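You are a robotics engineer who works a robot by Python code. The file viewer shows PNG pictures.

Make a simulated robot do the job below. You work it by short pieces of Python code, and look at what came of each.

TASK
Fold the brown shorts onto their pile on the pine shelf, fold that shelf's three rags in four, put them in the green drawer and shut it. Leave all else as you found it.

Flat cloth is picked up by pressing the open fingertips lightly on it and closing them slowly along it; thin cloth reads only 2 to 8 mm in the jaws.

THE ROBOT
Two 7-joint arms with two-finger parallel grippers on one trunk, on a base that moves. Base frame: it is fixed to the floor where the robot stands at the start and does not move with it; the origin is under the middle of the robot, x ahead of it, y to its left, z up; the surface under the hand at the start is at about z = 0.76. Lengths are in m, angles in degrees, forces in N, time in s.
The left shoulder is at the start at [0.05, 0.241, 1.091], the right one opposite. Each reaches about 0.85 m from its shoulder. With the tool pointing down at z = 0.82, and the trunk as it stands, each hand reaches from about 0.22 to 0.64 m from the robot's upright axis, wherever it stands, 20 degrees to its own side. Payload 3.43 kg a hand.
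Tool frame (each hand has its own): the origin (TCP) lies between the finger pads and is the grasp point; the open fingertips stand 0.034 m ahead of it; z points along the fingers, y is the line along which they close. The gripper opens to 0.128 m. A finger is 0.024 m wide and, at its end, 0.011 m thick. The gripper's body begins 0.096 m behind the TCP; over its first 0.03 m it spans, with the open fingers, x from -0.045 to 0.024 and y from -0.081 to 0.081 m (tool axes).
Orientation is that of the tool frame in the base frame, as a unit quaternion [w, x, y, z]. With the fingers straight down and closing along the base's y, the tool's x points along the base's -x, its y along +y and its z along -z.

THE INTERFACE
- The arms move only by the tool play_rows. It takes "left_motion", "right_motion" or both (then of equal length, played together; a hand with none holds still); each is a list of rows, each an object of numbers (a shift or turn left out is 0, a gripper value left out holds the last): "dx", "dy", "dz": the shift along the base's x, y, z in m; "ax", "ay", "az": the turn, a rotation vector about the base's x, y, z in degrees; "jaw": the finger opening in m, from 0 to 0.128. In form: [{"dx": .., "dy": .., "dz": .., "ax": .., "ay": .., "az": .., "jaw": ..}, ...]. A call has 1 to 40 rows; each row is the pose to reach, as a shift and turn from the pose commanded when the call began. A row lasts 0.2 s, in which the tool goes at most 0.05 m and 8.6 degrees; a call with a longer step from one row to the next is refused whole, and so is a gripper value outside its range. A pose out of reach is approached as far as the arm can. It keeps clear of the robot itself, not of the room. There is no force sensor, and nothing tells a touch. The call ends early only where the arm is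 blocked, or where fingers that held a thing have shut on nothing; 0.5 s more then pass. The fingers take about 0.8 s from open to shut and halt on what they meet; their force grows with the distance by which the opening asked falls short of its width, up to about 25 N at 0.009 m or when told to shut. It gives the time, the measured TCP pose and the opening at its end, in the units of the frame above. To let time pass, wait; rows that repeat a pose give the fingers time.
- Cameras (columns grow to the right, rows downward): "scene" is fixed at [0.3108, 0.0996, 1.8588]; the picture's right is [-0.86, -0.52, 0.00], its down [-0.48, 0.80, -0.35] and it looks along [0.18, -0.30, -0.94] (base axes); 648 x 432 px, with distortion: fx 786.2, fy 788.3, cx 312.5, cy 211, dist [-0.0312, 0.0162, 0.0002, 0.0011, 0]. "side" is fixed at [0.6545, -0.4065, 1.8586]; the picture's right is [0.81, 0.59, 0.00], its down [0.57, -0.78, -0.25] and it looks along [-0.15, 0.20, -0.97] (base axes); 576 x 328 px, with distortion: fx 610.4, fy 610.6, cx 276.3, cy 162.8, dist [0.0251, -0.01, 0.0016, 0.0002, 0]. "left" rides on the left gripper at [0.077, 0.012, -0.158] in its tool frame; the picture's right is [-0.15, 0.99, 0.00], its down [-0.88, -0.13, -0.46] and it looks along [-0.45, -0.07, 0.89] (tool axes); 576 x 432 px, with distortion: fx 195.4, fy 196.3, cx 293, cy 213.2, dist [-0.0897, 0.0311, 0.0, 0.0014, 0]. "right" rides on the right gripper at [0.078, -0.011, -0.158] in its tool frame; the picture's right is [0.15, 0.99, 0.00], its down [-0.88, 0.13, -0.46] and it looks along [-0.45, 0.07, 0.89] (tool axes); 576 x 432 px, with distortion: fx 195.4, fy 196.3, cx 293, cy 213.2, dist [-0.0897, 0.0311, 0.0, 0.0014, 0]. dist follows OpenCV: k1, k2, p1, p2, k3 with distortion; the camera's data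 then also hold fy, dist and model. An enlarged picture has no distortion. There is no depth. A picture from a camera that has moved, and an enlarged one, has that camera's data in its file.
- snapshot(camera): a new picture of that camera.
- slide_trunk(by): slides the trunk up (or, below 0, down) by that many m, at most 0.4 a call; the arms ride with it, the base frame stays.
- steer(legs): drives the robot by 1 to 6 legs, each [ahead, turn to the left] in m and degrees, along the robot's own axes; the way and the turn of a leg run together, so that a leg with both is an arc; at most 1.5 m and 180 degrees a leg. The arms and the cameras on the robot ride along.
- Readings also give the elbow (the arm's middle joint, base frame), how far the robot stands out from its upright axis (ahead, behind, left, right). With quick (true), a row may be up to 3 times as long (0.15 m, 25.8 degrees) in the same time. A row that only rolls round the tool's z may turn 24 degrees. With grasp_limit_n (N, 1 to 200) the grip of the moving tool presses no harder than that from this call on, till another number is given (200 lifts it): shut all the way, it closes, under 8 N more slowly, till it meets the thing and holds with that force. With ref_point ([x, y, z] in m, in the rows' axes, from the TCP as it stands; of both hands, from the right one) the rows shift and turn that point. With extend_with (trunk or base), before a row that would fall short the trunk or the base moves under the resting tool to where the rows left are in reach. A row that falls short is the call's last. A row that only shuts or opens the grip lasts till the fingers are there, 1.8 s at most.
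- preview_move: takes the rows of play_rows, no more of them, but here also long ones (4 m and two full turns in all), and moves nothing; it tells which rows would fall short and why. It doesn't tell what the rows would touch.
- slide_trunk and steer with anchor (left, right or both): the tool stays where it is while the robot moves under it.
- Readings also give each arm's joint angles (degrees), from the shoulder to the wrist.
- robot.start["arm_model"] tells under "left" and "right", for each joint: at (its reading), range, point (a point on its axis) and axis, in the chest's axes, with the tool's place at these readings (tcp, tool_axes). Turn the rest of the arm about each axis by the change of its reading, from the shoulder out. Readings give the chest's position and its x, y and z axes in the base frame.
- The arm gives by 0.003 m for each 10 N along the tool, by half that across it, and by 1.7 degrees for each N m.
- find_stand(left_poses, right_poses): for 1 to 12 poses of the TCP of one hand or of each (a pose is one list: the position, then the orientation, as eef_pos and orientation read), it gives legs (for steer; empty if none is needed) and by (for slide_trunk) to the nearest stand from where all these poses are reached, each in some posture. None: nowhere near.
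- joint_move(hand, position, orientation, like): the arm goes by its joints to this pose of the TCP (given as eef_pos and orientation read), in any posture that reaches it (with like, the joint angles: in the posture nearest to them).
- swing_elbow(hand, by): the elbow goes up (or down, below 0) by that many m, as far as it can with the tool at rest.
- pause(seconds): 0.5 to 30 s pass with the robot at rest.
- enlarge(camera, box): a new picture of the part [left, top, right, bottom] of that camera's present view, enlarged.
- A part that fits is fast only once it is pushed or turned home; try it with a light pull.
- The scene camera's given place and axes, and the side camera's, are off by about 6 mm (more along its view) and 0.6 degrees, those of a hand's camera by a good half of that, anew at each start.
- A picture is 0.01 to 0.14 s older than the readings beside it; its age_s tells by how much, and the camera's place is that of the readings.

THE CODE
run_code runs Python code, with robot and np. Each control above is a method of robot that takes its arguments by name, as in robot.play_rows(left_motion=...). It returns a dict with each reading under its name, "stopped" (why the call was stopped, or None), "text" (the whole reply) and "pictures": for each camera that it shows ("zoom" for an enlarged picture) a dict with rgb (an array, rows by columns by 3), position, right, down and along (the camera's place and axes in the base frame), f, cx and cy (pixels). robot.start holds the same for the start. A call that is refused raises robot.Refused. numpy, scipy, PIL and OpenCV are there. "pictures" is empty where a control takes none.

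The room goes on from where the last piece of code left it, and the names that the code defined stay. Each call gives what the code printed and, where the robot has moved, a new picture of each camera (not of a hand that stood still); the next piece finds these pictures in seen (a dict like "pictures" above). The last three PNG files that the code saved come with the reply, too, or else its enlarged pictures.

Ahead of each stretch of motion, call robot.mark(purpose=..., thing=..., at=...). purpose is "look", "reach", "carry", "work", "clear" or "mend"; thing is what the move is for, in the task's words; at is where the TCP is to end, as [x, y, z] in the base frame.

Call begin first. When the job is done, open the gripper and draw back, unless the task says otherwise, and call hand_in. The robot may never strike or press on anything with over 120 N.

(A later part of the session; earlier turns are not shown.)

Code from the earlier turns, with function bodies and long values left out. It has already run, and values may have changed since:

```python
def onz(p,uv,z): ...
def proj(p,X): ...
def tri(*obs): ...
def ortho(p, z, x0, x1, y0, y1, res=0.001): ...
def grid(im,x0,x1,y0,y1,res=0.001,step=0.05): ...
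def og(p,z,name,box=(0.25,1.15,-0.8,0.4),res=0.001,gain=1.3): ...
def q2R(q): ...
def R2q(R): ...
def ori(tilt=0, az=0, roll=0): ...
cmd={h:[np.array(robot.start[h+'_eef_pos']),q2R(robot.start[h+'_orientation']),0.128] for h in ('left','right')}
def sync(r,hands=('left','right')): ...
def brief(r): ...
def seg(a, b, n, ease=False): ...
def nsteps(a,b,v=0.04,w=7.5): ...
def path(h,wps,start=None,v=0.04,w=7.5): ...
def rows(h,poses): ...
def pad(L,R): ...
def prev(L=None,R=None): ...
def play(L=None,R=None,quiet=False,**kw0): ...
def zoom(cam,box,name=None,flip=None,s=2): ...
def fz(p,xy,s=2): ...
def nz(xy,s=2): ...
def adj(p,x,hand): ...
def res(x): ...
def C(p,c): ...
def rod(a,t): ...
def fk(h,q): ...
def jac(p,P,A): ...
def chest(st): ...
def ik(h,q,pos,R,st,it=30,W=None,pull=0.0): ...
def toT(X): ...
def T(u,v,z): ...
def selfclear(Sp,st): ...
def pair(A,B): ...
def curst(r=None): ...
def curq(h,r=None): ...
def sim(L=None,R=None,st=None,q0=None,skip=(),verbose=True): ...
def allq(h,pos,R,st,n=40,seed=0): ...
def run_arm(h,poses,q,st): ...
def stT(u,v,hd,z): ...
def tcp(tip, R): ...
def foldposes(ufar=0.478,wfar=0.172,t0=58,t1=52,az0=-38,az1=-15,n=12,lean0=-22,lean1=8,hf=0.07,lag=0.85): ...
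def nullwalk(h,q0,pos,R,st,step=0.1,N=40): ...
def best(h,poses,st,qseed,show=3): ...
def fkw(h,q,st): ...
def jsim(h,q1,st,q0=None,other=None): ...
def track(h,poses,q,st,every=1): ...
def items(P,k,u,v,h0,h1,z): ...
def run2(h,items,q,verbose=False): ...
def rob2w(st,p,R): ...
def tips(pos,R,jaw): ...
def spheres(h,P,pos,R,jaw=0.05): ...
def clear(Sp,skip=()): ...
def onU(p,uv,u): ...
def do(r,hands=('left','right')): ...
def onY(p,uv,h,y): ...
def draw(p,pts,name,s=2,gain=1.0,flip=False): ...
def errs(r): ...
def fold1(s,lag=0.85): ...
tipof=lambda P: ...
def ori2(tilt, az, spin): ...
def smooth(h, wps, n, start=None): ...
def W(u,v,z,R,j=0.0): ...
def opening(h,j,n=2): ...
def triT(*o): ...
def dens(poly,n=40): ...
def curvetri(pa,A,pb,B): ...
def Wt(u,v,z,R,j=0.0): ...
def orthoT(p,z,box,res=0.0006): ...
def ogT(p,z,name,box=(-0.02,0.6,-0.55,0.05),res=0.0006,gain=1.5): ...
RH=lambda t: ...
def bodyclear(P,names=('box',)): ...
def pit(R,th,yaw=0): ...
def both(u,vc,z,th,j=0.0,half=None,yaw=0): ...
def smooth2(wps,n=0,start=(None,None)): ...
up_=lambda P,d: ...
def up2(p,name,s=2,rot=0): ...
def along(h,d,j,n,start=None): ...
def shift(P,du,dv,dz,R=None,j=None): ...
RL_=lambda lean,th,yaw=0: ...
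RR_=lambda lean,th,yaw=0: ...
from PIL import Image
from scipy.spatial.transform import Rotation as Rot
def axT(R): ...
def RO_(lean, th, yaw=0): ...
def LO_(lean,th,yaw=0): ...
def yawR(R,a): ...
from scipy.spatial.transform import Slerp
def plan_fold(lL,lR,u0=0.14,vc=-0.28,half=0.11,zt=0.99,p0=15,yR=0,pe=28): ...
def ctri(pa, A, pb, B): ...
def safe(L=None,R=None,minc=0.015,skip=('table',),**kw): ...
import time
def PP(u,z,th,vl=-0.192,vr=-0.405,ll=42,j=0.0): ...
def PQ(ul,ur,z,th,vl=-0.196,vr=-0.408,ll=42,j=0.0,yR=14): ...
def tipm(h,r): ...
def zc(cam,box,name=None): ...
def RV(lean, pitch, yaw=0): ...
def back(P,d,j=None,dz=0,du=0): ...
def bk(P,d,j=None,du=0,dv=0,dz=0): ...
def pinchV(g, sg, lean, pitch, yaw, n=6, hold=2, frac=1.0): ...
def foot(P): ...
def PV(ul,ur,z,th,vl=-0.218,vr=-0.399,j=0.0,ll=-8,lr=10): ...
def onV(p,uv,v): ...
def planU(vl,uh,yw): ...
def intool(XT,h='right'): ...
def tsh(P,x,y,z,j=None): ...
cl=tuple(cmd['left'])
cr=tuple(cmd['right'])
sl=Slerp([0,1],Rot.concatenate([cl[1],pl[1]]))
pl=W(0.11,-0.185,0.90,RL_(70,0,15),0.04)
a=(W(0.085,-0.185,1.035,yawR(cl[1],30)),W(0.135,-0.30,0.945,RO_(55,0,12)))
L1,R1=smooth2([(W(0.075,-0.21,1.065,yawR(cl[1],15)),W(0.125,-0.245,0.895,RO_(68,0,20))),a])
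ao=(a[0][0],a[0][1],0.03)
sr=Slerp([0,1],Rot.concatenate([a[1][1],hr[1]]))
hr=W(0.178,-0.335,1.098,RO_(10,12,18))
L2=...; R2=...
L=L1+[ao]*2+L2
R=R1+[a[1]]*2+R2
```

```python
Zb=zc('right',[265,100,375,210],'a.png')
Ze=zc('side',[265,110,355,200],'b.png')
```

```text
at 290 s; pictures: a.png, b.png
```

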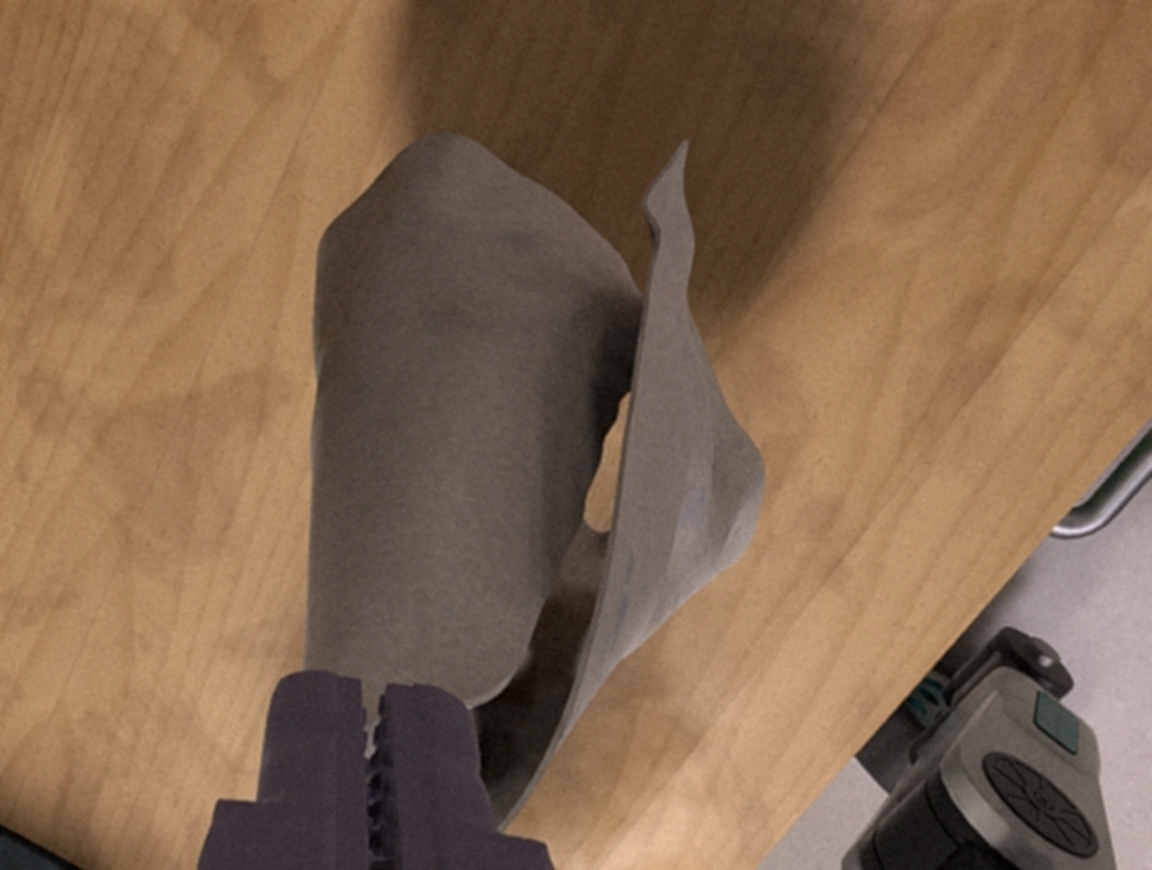

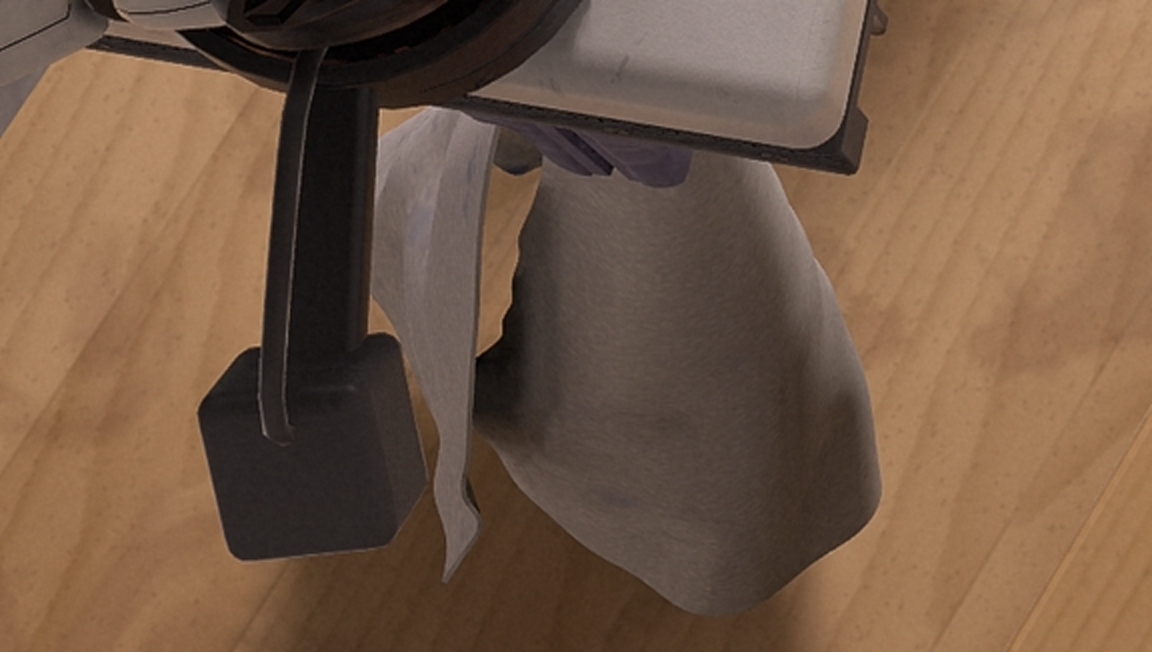

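```python
cr=tuple(cmd['right'])
n=21; t0=toT(tipof(cr)); t1=np.array([0.165,-0.335,1.098]); R=[]
for i in range(1,n+1):
    s=i/n; e=0.8*s+0.2*(3*s*s-2*s**3)
    p=t0+(t1-t0)*e; p[2]+=0.02*min(1,s/0.12,(1-s)/0.15)
    R.append(W(*p,cr[1]*Rot.from_euler('z',-160*e,degrees=True)))
q=safe(R=R)
robot.mark(purpose='work',thing='white rag',at=[float(x) for x in R[-1][0]])
r=play(R=R)
time.sleep(2.5)
Za=zc('left',[190,40,400,270],'a.png')
Ze=zc('side',[260,80,380,190],'b.png')
Zc=zc('scene',[180,130,360,310],'c.png')
```

```text
{} n 21
  q {'left': array([ 33.,  60., -69., 113., -52.,  23., -82.]), 'right': array([103.,  43., -82., 108., -77.,  88., -25.])}
t 294.5 stopped None base [0.092, -0.0794, 1.5] chest [0.0889, -0.0803, 1.2261] out [0.5, 0.28, 0.57, 0.5]
  left [0.4704, -0.0069, 0.9133] z_t [ 0.23 -0.91 -0.35] gap 0.0381 elbow [0.227, 0.423, 1.086] q [33.5, 59.7, -68.8, 113.4, -52.4, 23.1, -81.3]
  right [0.5364, -0.192, 1.1329] z_t [ 0.12  0.24 -0.96] gap 0.0018 elbow [0.383, -0.511, 1.284] q [103.2, 43.1, -81.3, 107.6, -76.6, 88.2, -25.2]
at 295 s; pictures: scene, right, side, a.png, b.png, c.png
```

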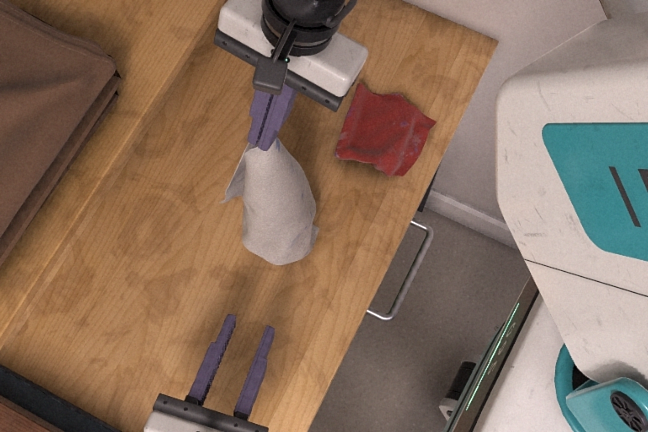

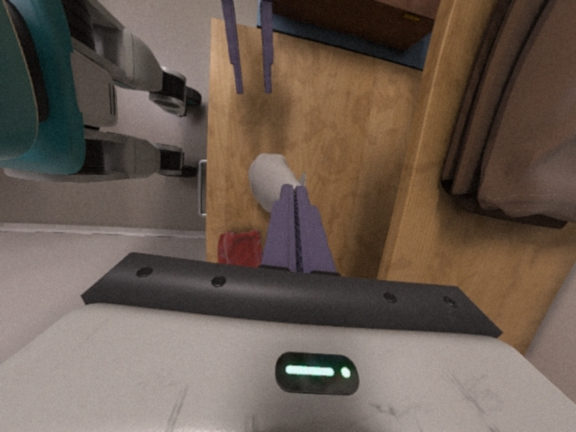

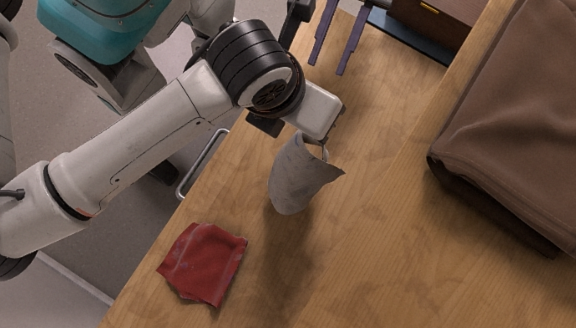

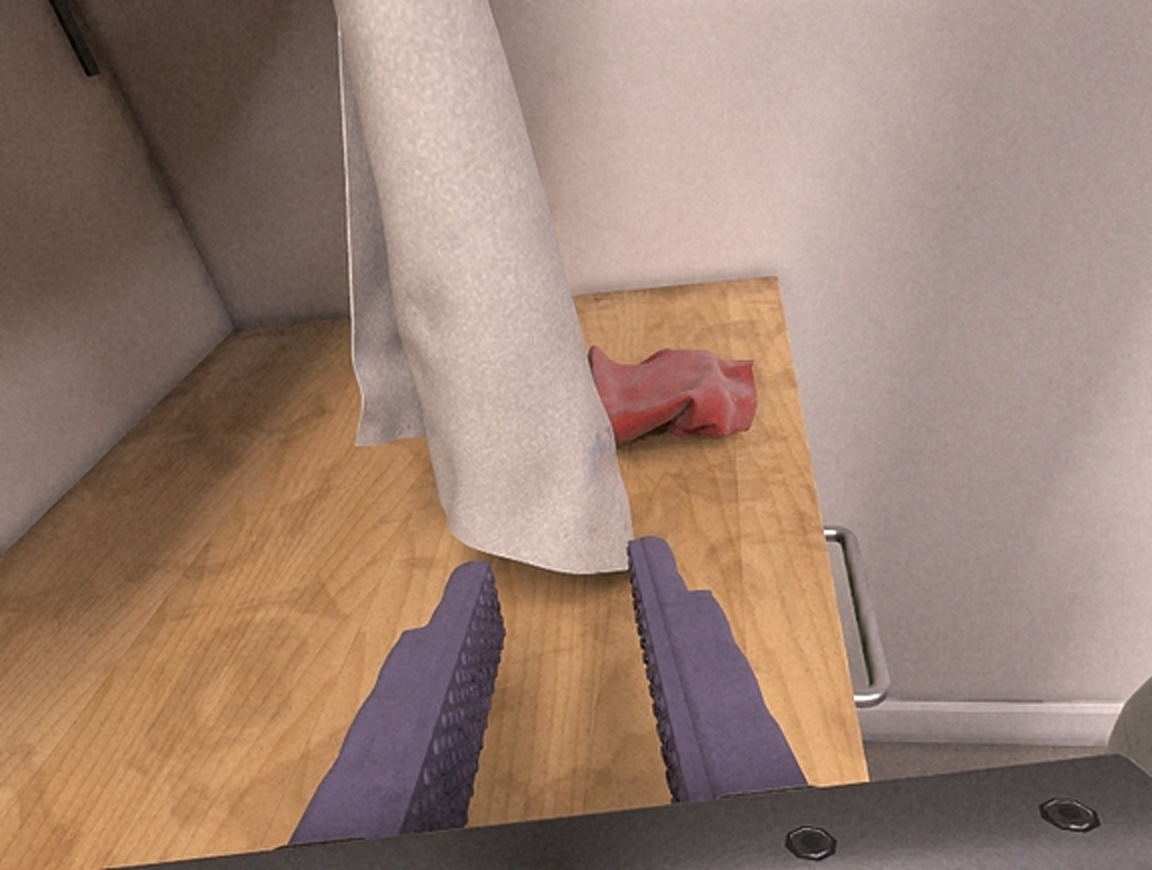

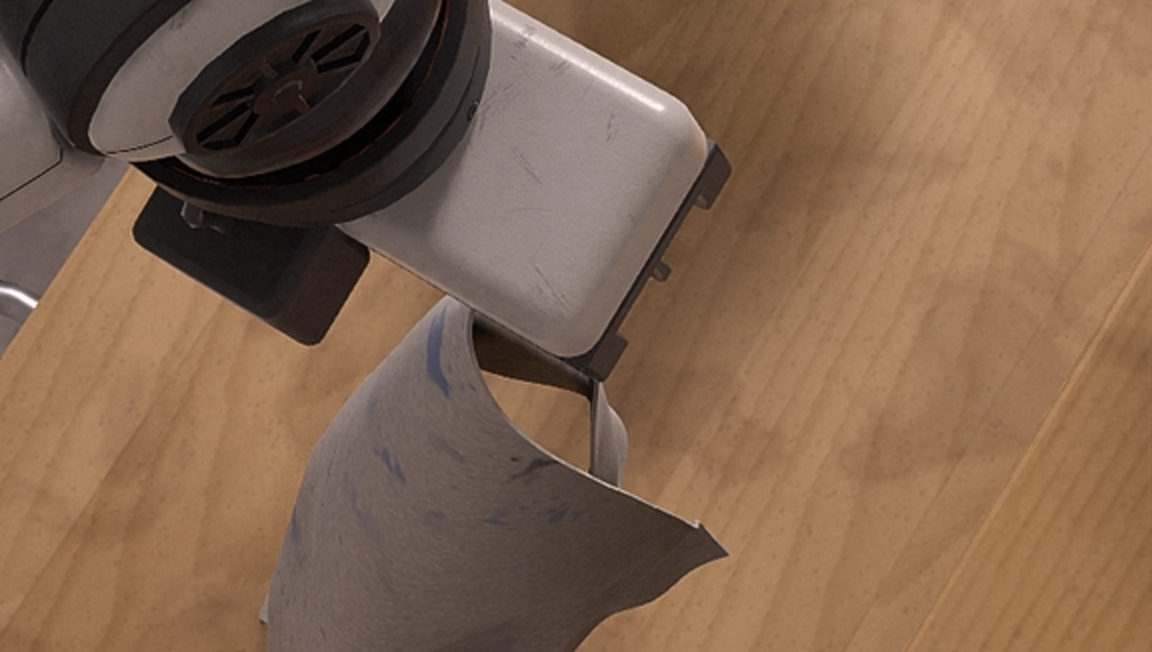

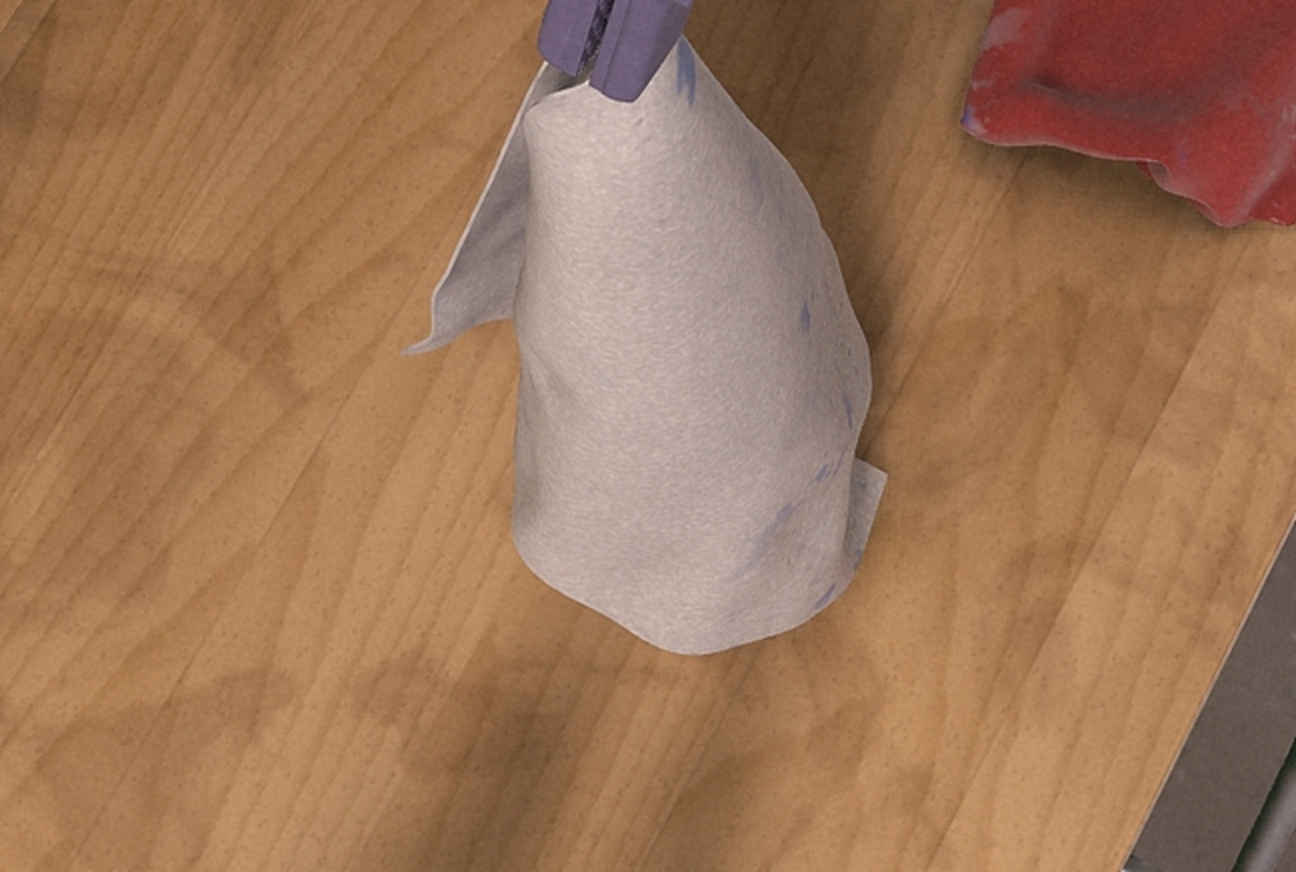

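```python
print(triT((Za,nz((357,445))),(Zc,nz((403,354))),(Ze,nz((729,555)))))
o=ctri(Zc,[(440,347),(480,324),(512,319)],Ze,[(729,555),(695,570),(655,600),(610,616),(578,650)])
o=ctri(Zc,[(440,347),(480,324),(512,319)],Za,[(357,445),(380,444),(400,439),(427,437)])
```

```text
(array([ 0.2333, -0.3132,  0.8822]), array([0.0021, 0.0014, 0.0011]))
(440, 347) [ 0.226 -0.322  0.873] 0.0
(480, 324) [ 0.221 -0.334  0.869] 0.0
(512, 319) [ 0.215 -0.34   0.865] 0.0
(440, 347) [ 0.225 -0.32   0.879] 0.0
(480, 324) [ 0.22  -0.333  0.873] 0.0
(512, 319) [ 0.213 -0.339  0.87 ] 0.0
at 295 s; pictures: none, as the robot has not moved
```

```python
cr=tuple(cmd['right'])
n=10; t0=toT(tipof(cr)); t1=np.array([0.16,-0.345,1.10]); R=[]
for i in range(1,n+1):
    s=i/n; e=0.4*s+0.6*(3*s*s-2*s**3)
    p=t0+(t1-t0)*e; p[2]+=0.018*min(1,s/0.2,(1-s)/0.25)
    R.append(W(*p,cr[1]*Rot.from_euler('z',-55*e,degrees=True)))
L=smooth('left',[W(0.16,-0.205,0.905,RL_(68,0,10),0.04)],n)
q=safe(L=L,R=R)
r=play(L=L,R=R)
time.sleep(2.5)
Za=zc('left',[190,40,400,270],'a.png')
Ze=zc('side',[260,80,380,190],'b.png')
Zc=zc('scene',[180,130,360,310],'c.png')
```

```text
{'l.box': (0.045, 0)} n 10
  q {'left': array([ 43.,  53., -73., 106., -57.,  25., -73.]), 'right': array([100.,  45., -77., 109., -78.,  91., -80.])}
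t 297.8 stopped None base [0.092, -0.0794, 1.5] chest [0.0889, -0.0803, 1.2259] out [0.48, 0.28, 0.55, 0.51]
  left [0.5168, -0.0236, 0.9185] z_t [ 0.23 -0.9  -0.37] gap 0.0381 elbow [0.267, 0.4029, 1.082] q [42.6, 53.3, -72.3, 106.3, -56.8, 25.8, -73.0]
  right [0.5319, -0.2025, 1.1347] z_t [ 0.13  0.24 -0.96] gap 0.0018 elbow [0.379, -0.519, 1.272] q [100.3, 44.8, -77.0, 109.0, -77.7, 90.7, -80.3]
at 299 s; pictures: scene, right, left, side, a.png, b.png, c.png
```

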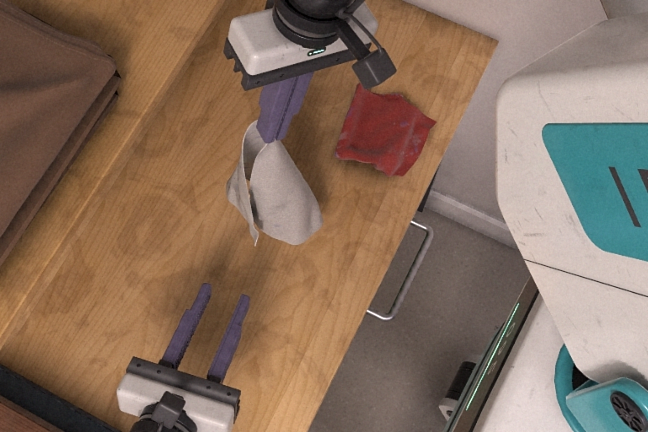

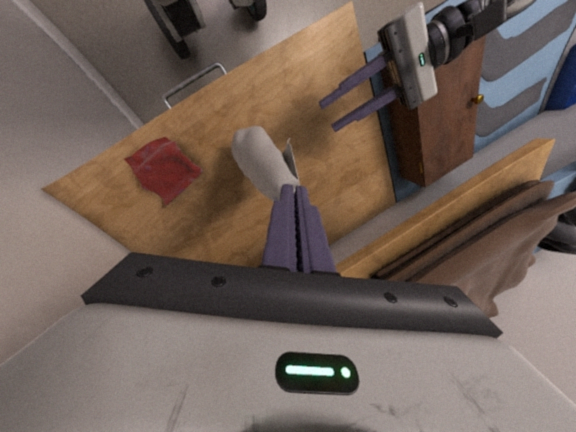

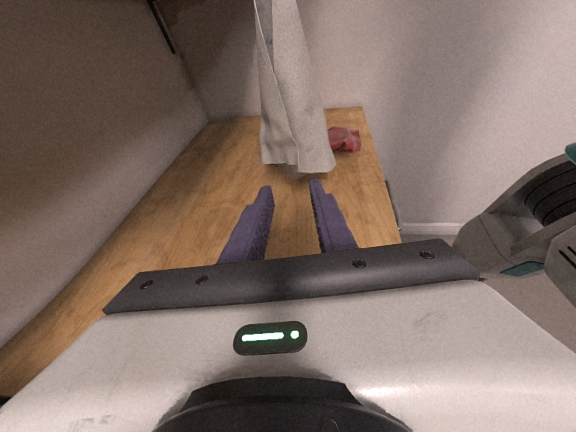

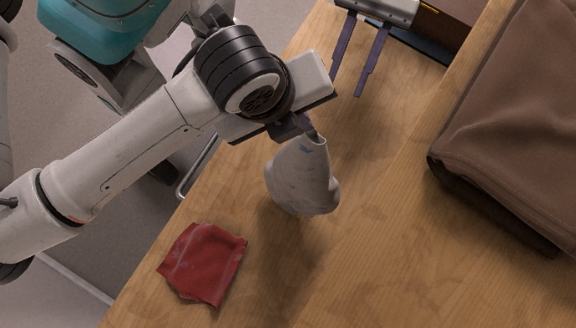

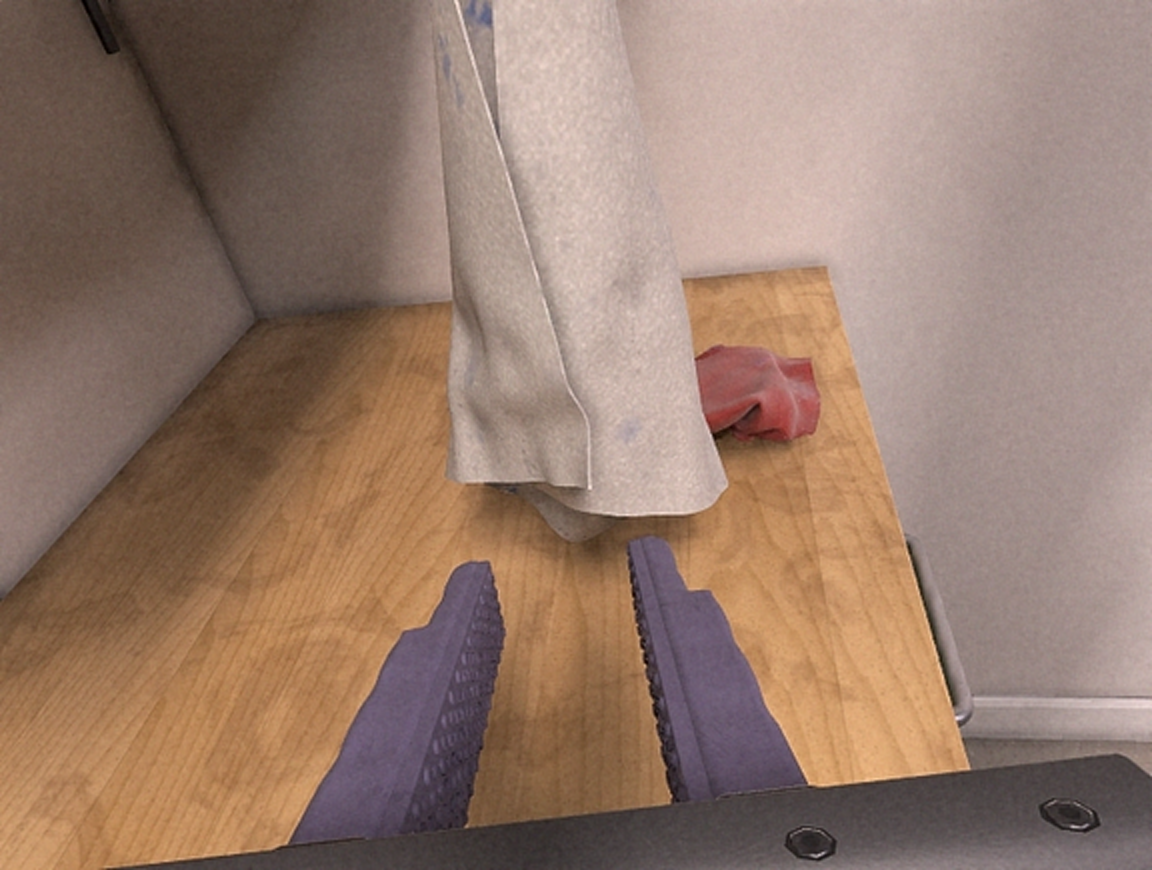

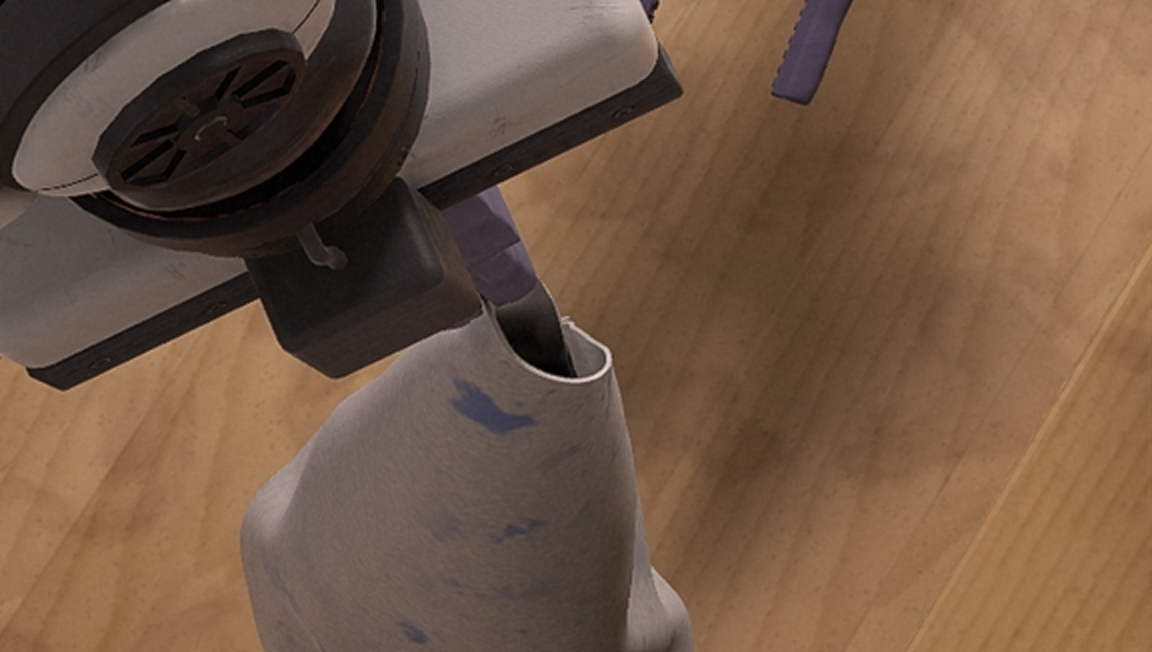

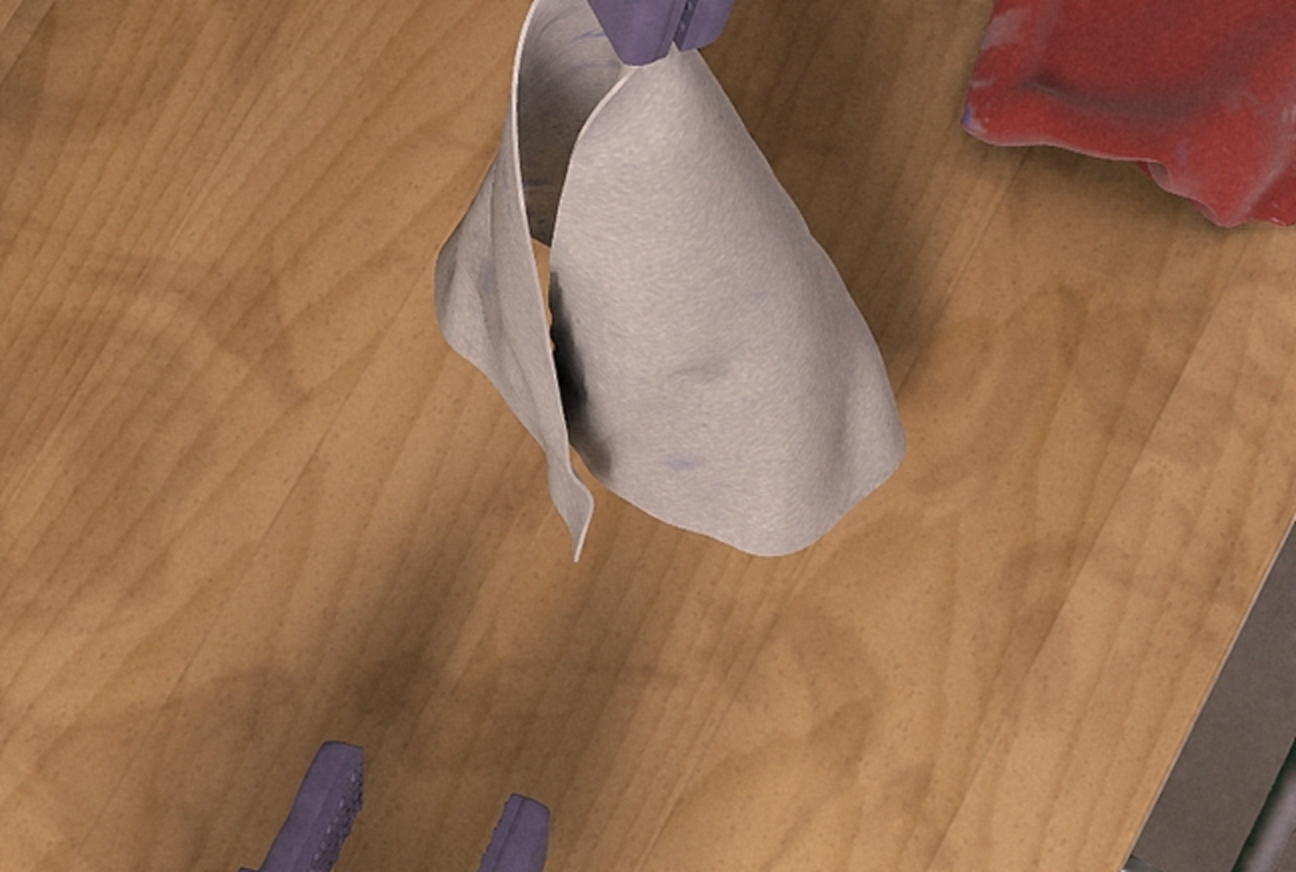

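```python
import inspect
print(triT((Za,nz((589,489))),(Zc,nz((577,561)))))
```

```text
(array([ 0.1616, -0.2799,  0.8904]), array([0.0018, 0.0018]))
at 299 s; pictures: none, as the robot has not moved
```

```python
for cam in ['scene','side','left','right']:
    s=robot.snapshot(camera=cam)['pictures'][cam]
    Image.fromarray(s['rgb']).save(cam+'_now.png')
    try: print(cam, proj(C(s,cam),T(0.1616,-0.28,0.89)))
    except Exception as e: print(e)
```

```text
scene [[254.0229 245.0968]]
side [[319.7062 133.3239]]
left [[299.4879 165.4585]]
right [[290.6137 139.8886]]
at 299 s; pictures: side_now.png, left_now.png, right_now.png
```

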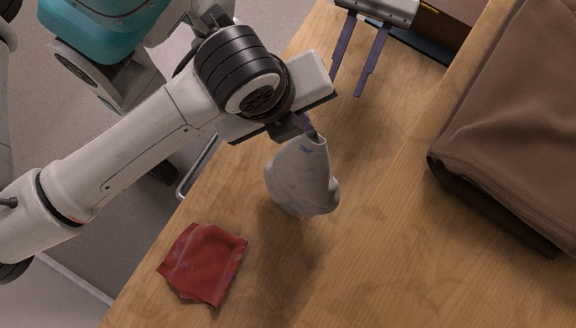

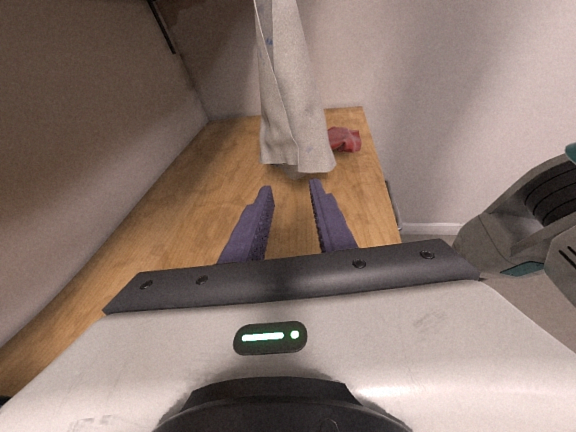

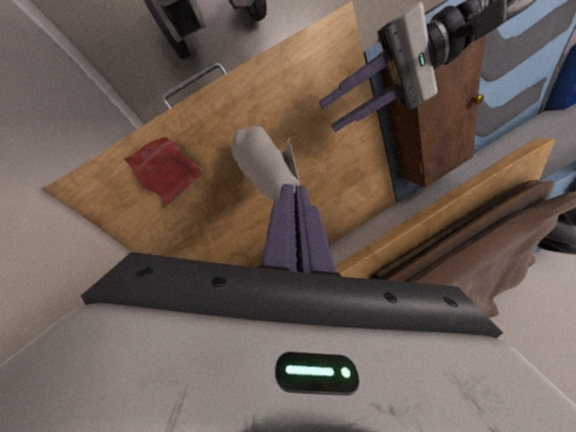

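```python
Za=zc('left',[240,105,360,195],'a.png')
Zr=zc('right',[220,105,340,195],'b.png')
Zc=zc('scene',[190,200,310,290],'c.png')
for Z in (Za,Zr,Zc): print(Z['rgb'].shape, proj(Z,T(0.1616,-0.28,0.8904))*2)
```

```text
(435, 576, 3) [[569.3192 590.7633]]
(435, 576, 3) [[681.5369 352.7006]]
(436, 648, 3) [[687.383  435.6247]]
at 299 s; pictures: a.png, b.png, c.png
```

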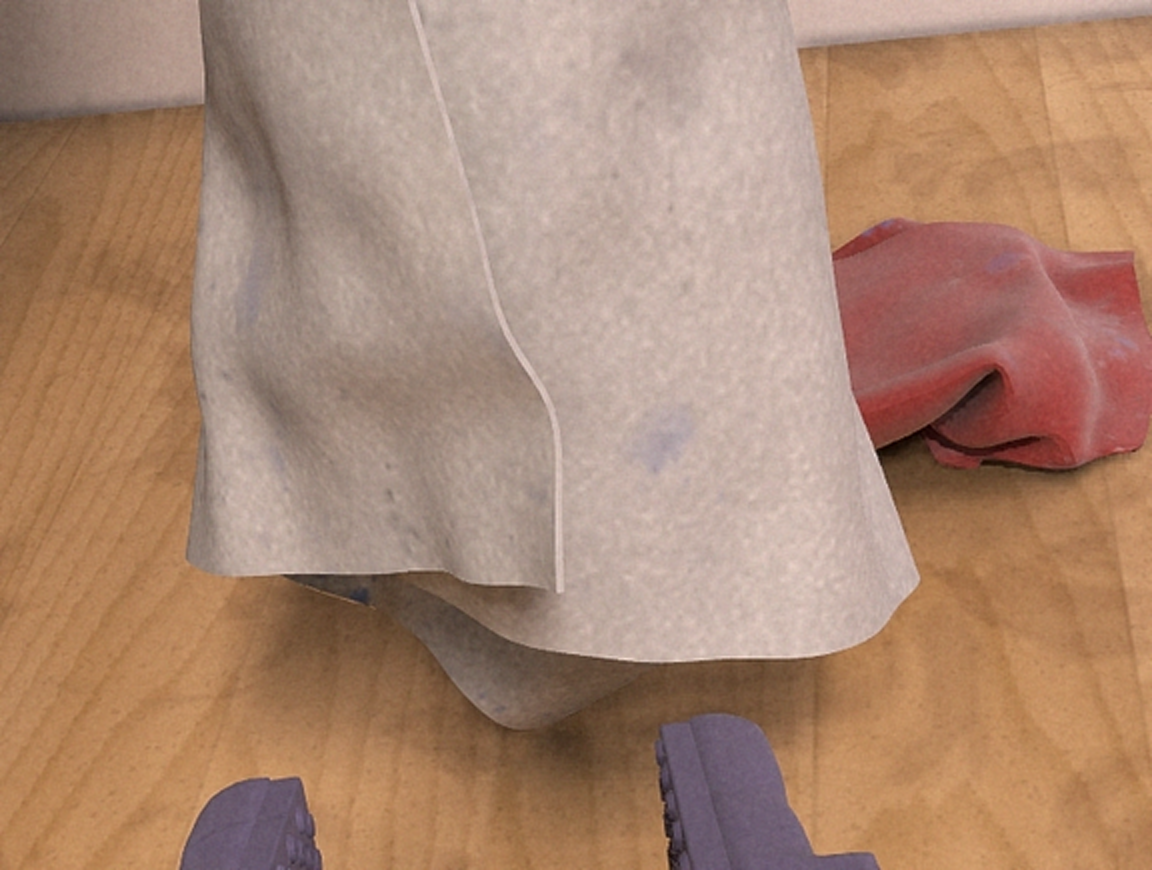

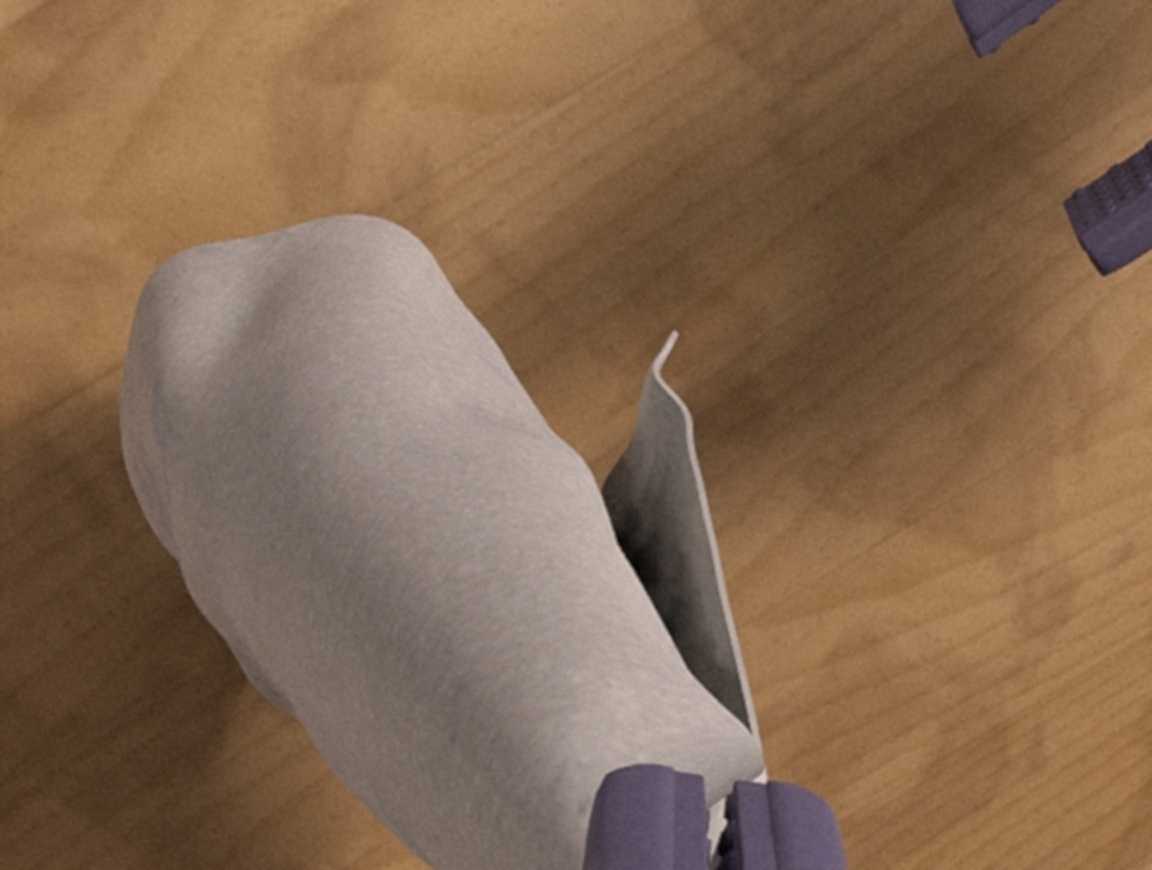

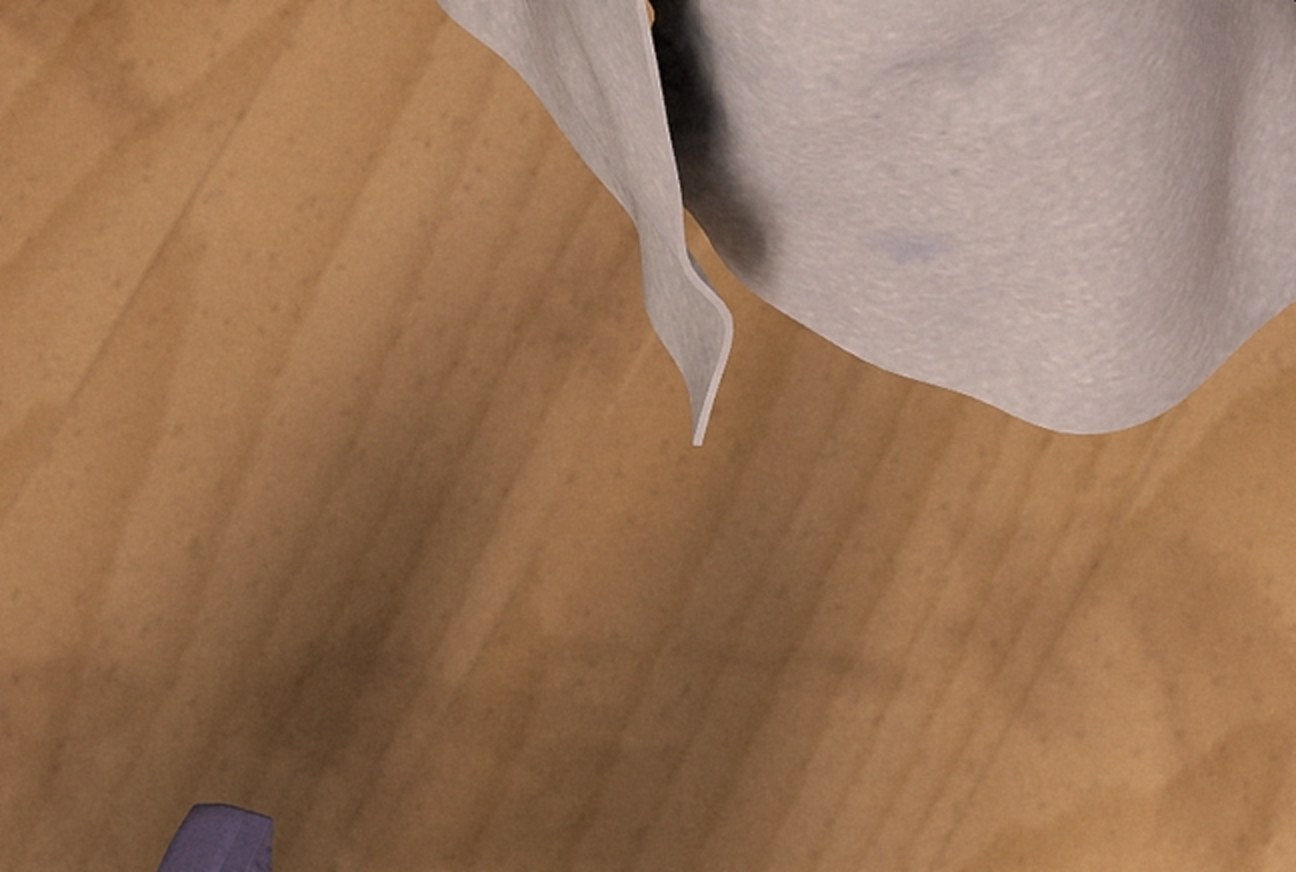

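```python
print(triT((Za,nz((561,591))),(Zc,nz((698,445)))), triT((Za,nz((561,591))),(Zr,nz((675,332)))), triT((Za,nz((561,591))),(Zc,nz((698,445))),(Zr,nz((675,332)))))
print('side edge')
ctri(Za,[(556,420),(500,310),(460,160),(415,5)],Zc,[(698,445),(730,330),(688,260),(665,100),(648,0)])
print('bottom edge')
ctri(Za,[(520,585),(470,581),(440,571),(380,572),(300,574),(220,574)],Zc,[(698,445),(685,380),(645,310),(636,225),(570,140),(520,75),(440,0)])
print('cone')
ctri(Za,[(450,600),(520,645),(660,662),(820,655),(880,632),(918,580)],Zc,[(690,215),(740,280),(870,365),(980,400),(1070,432),(1150,420),(1296,300)])
print(toT(tipof(cmd['left'])), axT(cmd['left'][1]))
print(proj(Zc,tipof(cmd['left']))*2)
```

```text
(array([ 0.1613, -0.2795,  0.8906]), array([0.0015, 0.0015])) (array([ 0.16  , -0.2792,  0.8904]), array([0.0028, 0.0028])) (array([ 0.1599, -0.2794,  0.8904]), array([0.0029, 0.0002, 0.0028]))
side edge
(556, 420) [ 0.162 -0.292  0.911] 0.0
(500, 310) [ 0.17  -0.298  0.926] 0.0
(460, 160) [ 0.173 -0.304  0.944] 0.0
(415, 5) [ 0.177 -0.309  0.962] 0.0
bottom edge
(520, 585) [ 0.171 -0.291  0.884] 0.0
(470, 581) [ 0.182 -0.302  0.878] 0.0
(440, 571) [ 0.188 -0.308  0.875] 0.0
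(380, 572) [ 0.2   -0.315  0.871] 0.0
(300, 574) [ 0.218 -0.324  0.865] 0.0
(220, 574) [ 0.231 -0.327  0.864] 0.0028
cone
(450, 600) [ 0.186 -0.315  0.864] 0.0034
(520, 645) [ 0.178 -0.314  0.855] 0.0
(660, 662) [ 0.153 -0.31   0.854] 0.0
(820, 655) [ 0.125 -0.314  0.851] 0.0
(880, 632) [ 0.115 -0.32   0.85 ] 0.0
(918, 580) [ 0.108 -0.336  0.849] 0.0
[ 0.16  -0.205  0.905] [[ 0.07 -0.37  0.93]
 [-0.98 -0.17  0.  ]
 [ 0.16 -0.91 -0.37]]
[[412.6764 906.4112]]
at 299 s; pictures: none, as the robot has not moved
```

```python
A=np.array([0.1608,-0.2795,0.8905]); Rg=RL_(68,0,30); ax=axT(Rg)
tip=A+0.023*ax[2]+0.006*ax[0]; print(tip)
G=W(*tip,Rg,0.026)
L=smooth('left',[bk(G,0.045,0.028),bk(G,0.02,0.026)],6)+seg(bk(G,0.02,0.026),G,2)
safe(L=L)
robot.mark(purpose='reach',thing='white rag',at=list(G[0]))
r=play(L=L)
Za=zc('left',[240,130,360,220],'a.png')
Zr=zc('right',[220,105,340,195],'b.png')
Zc=zc('scene',[190,200,310,290],'c.png')
```

```text
[ 0.1725 -0.2998  0.8876]
{'l.step': (-45.89, 2)} n 8
  q {'left': array([  20.,   30.,  -56.,  112., -150.,   29.,    3.]), 'right': array([100.,  45., -77., 109., -78.,  91., -80.])}
t 300.8 stopped None base [0.092, -0.0794, 1.5] chest [0.0889, -0.0802, 1.2266] out [0.48, 0.28, 0.45, 0.51]
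  left [0.5263, -0.1217, 0.9017] z_t [ 0.52 -0.77 -0.38] gap 0.0262 elbow [0.398, 0.309, 1.159] q [78.2, 29.8, -125.1, 112.1, -36.5, -33.8, -64.7]
  right [0.5317, -0.2023, 1.1345] z_t [ 0.13  0.24 -0.96] gap 0.0018 elbow [0.379, -0.519, 1.272] q [100.2, 44.9, -77.1, 109.1, -77.7, 90.6, -80.1]
at 301 s; pictures: scene, left, side, a.png, b.png, c.png
```

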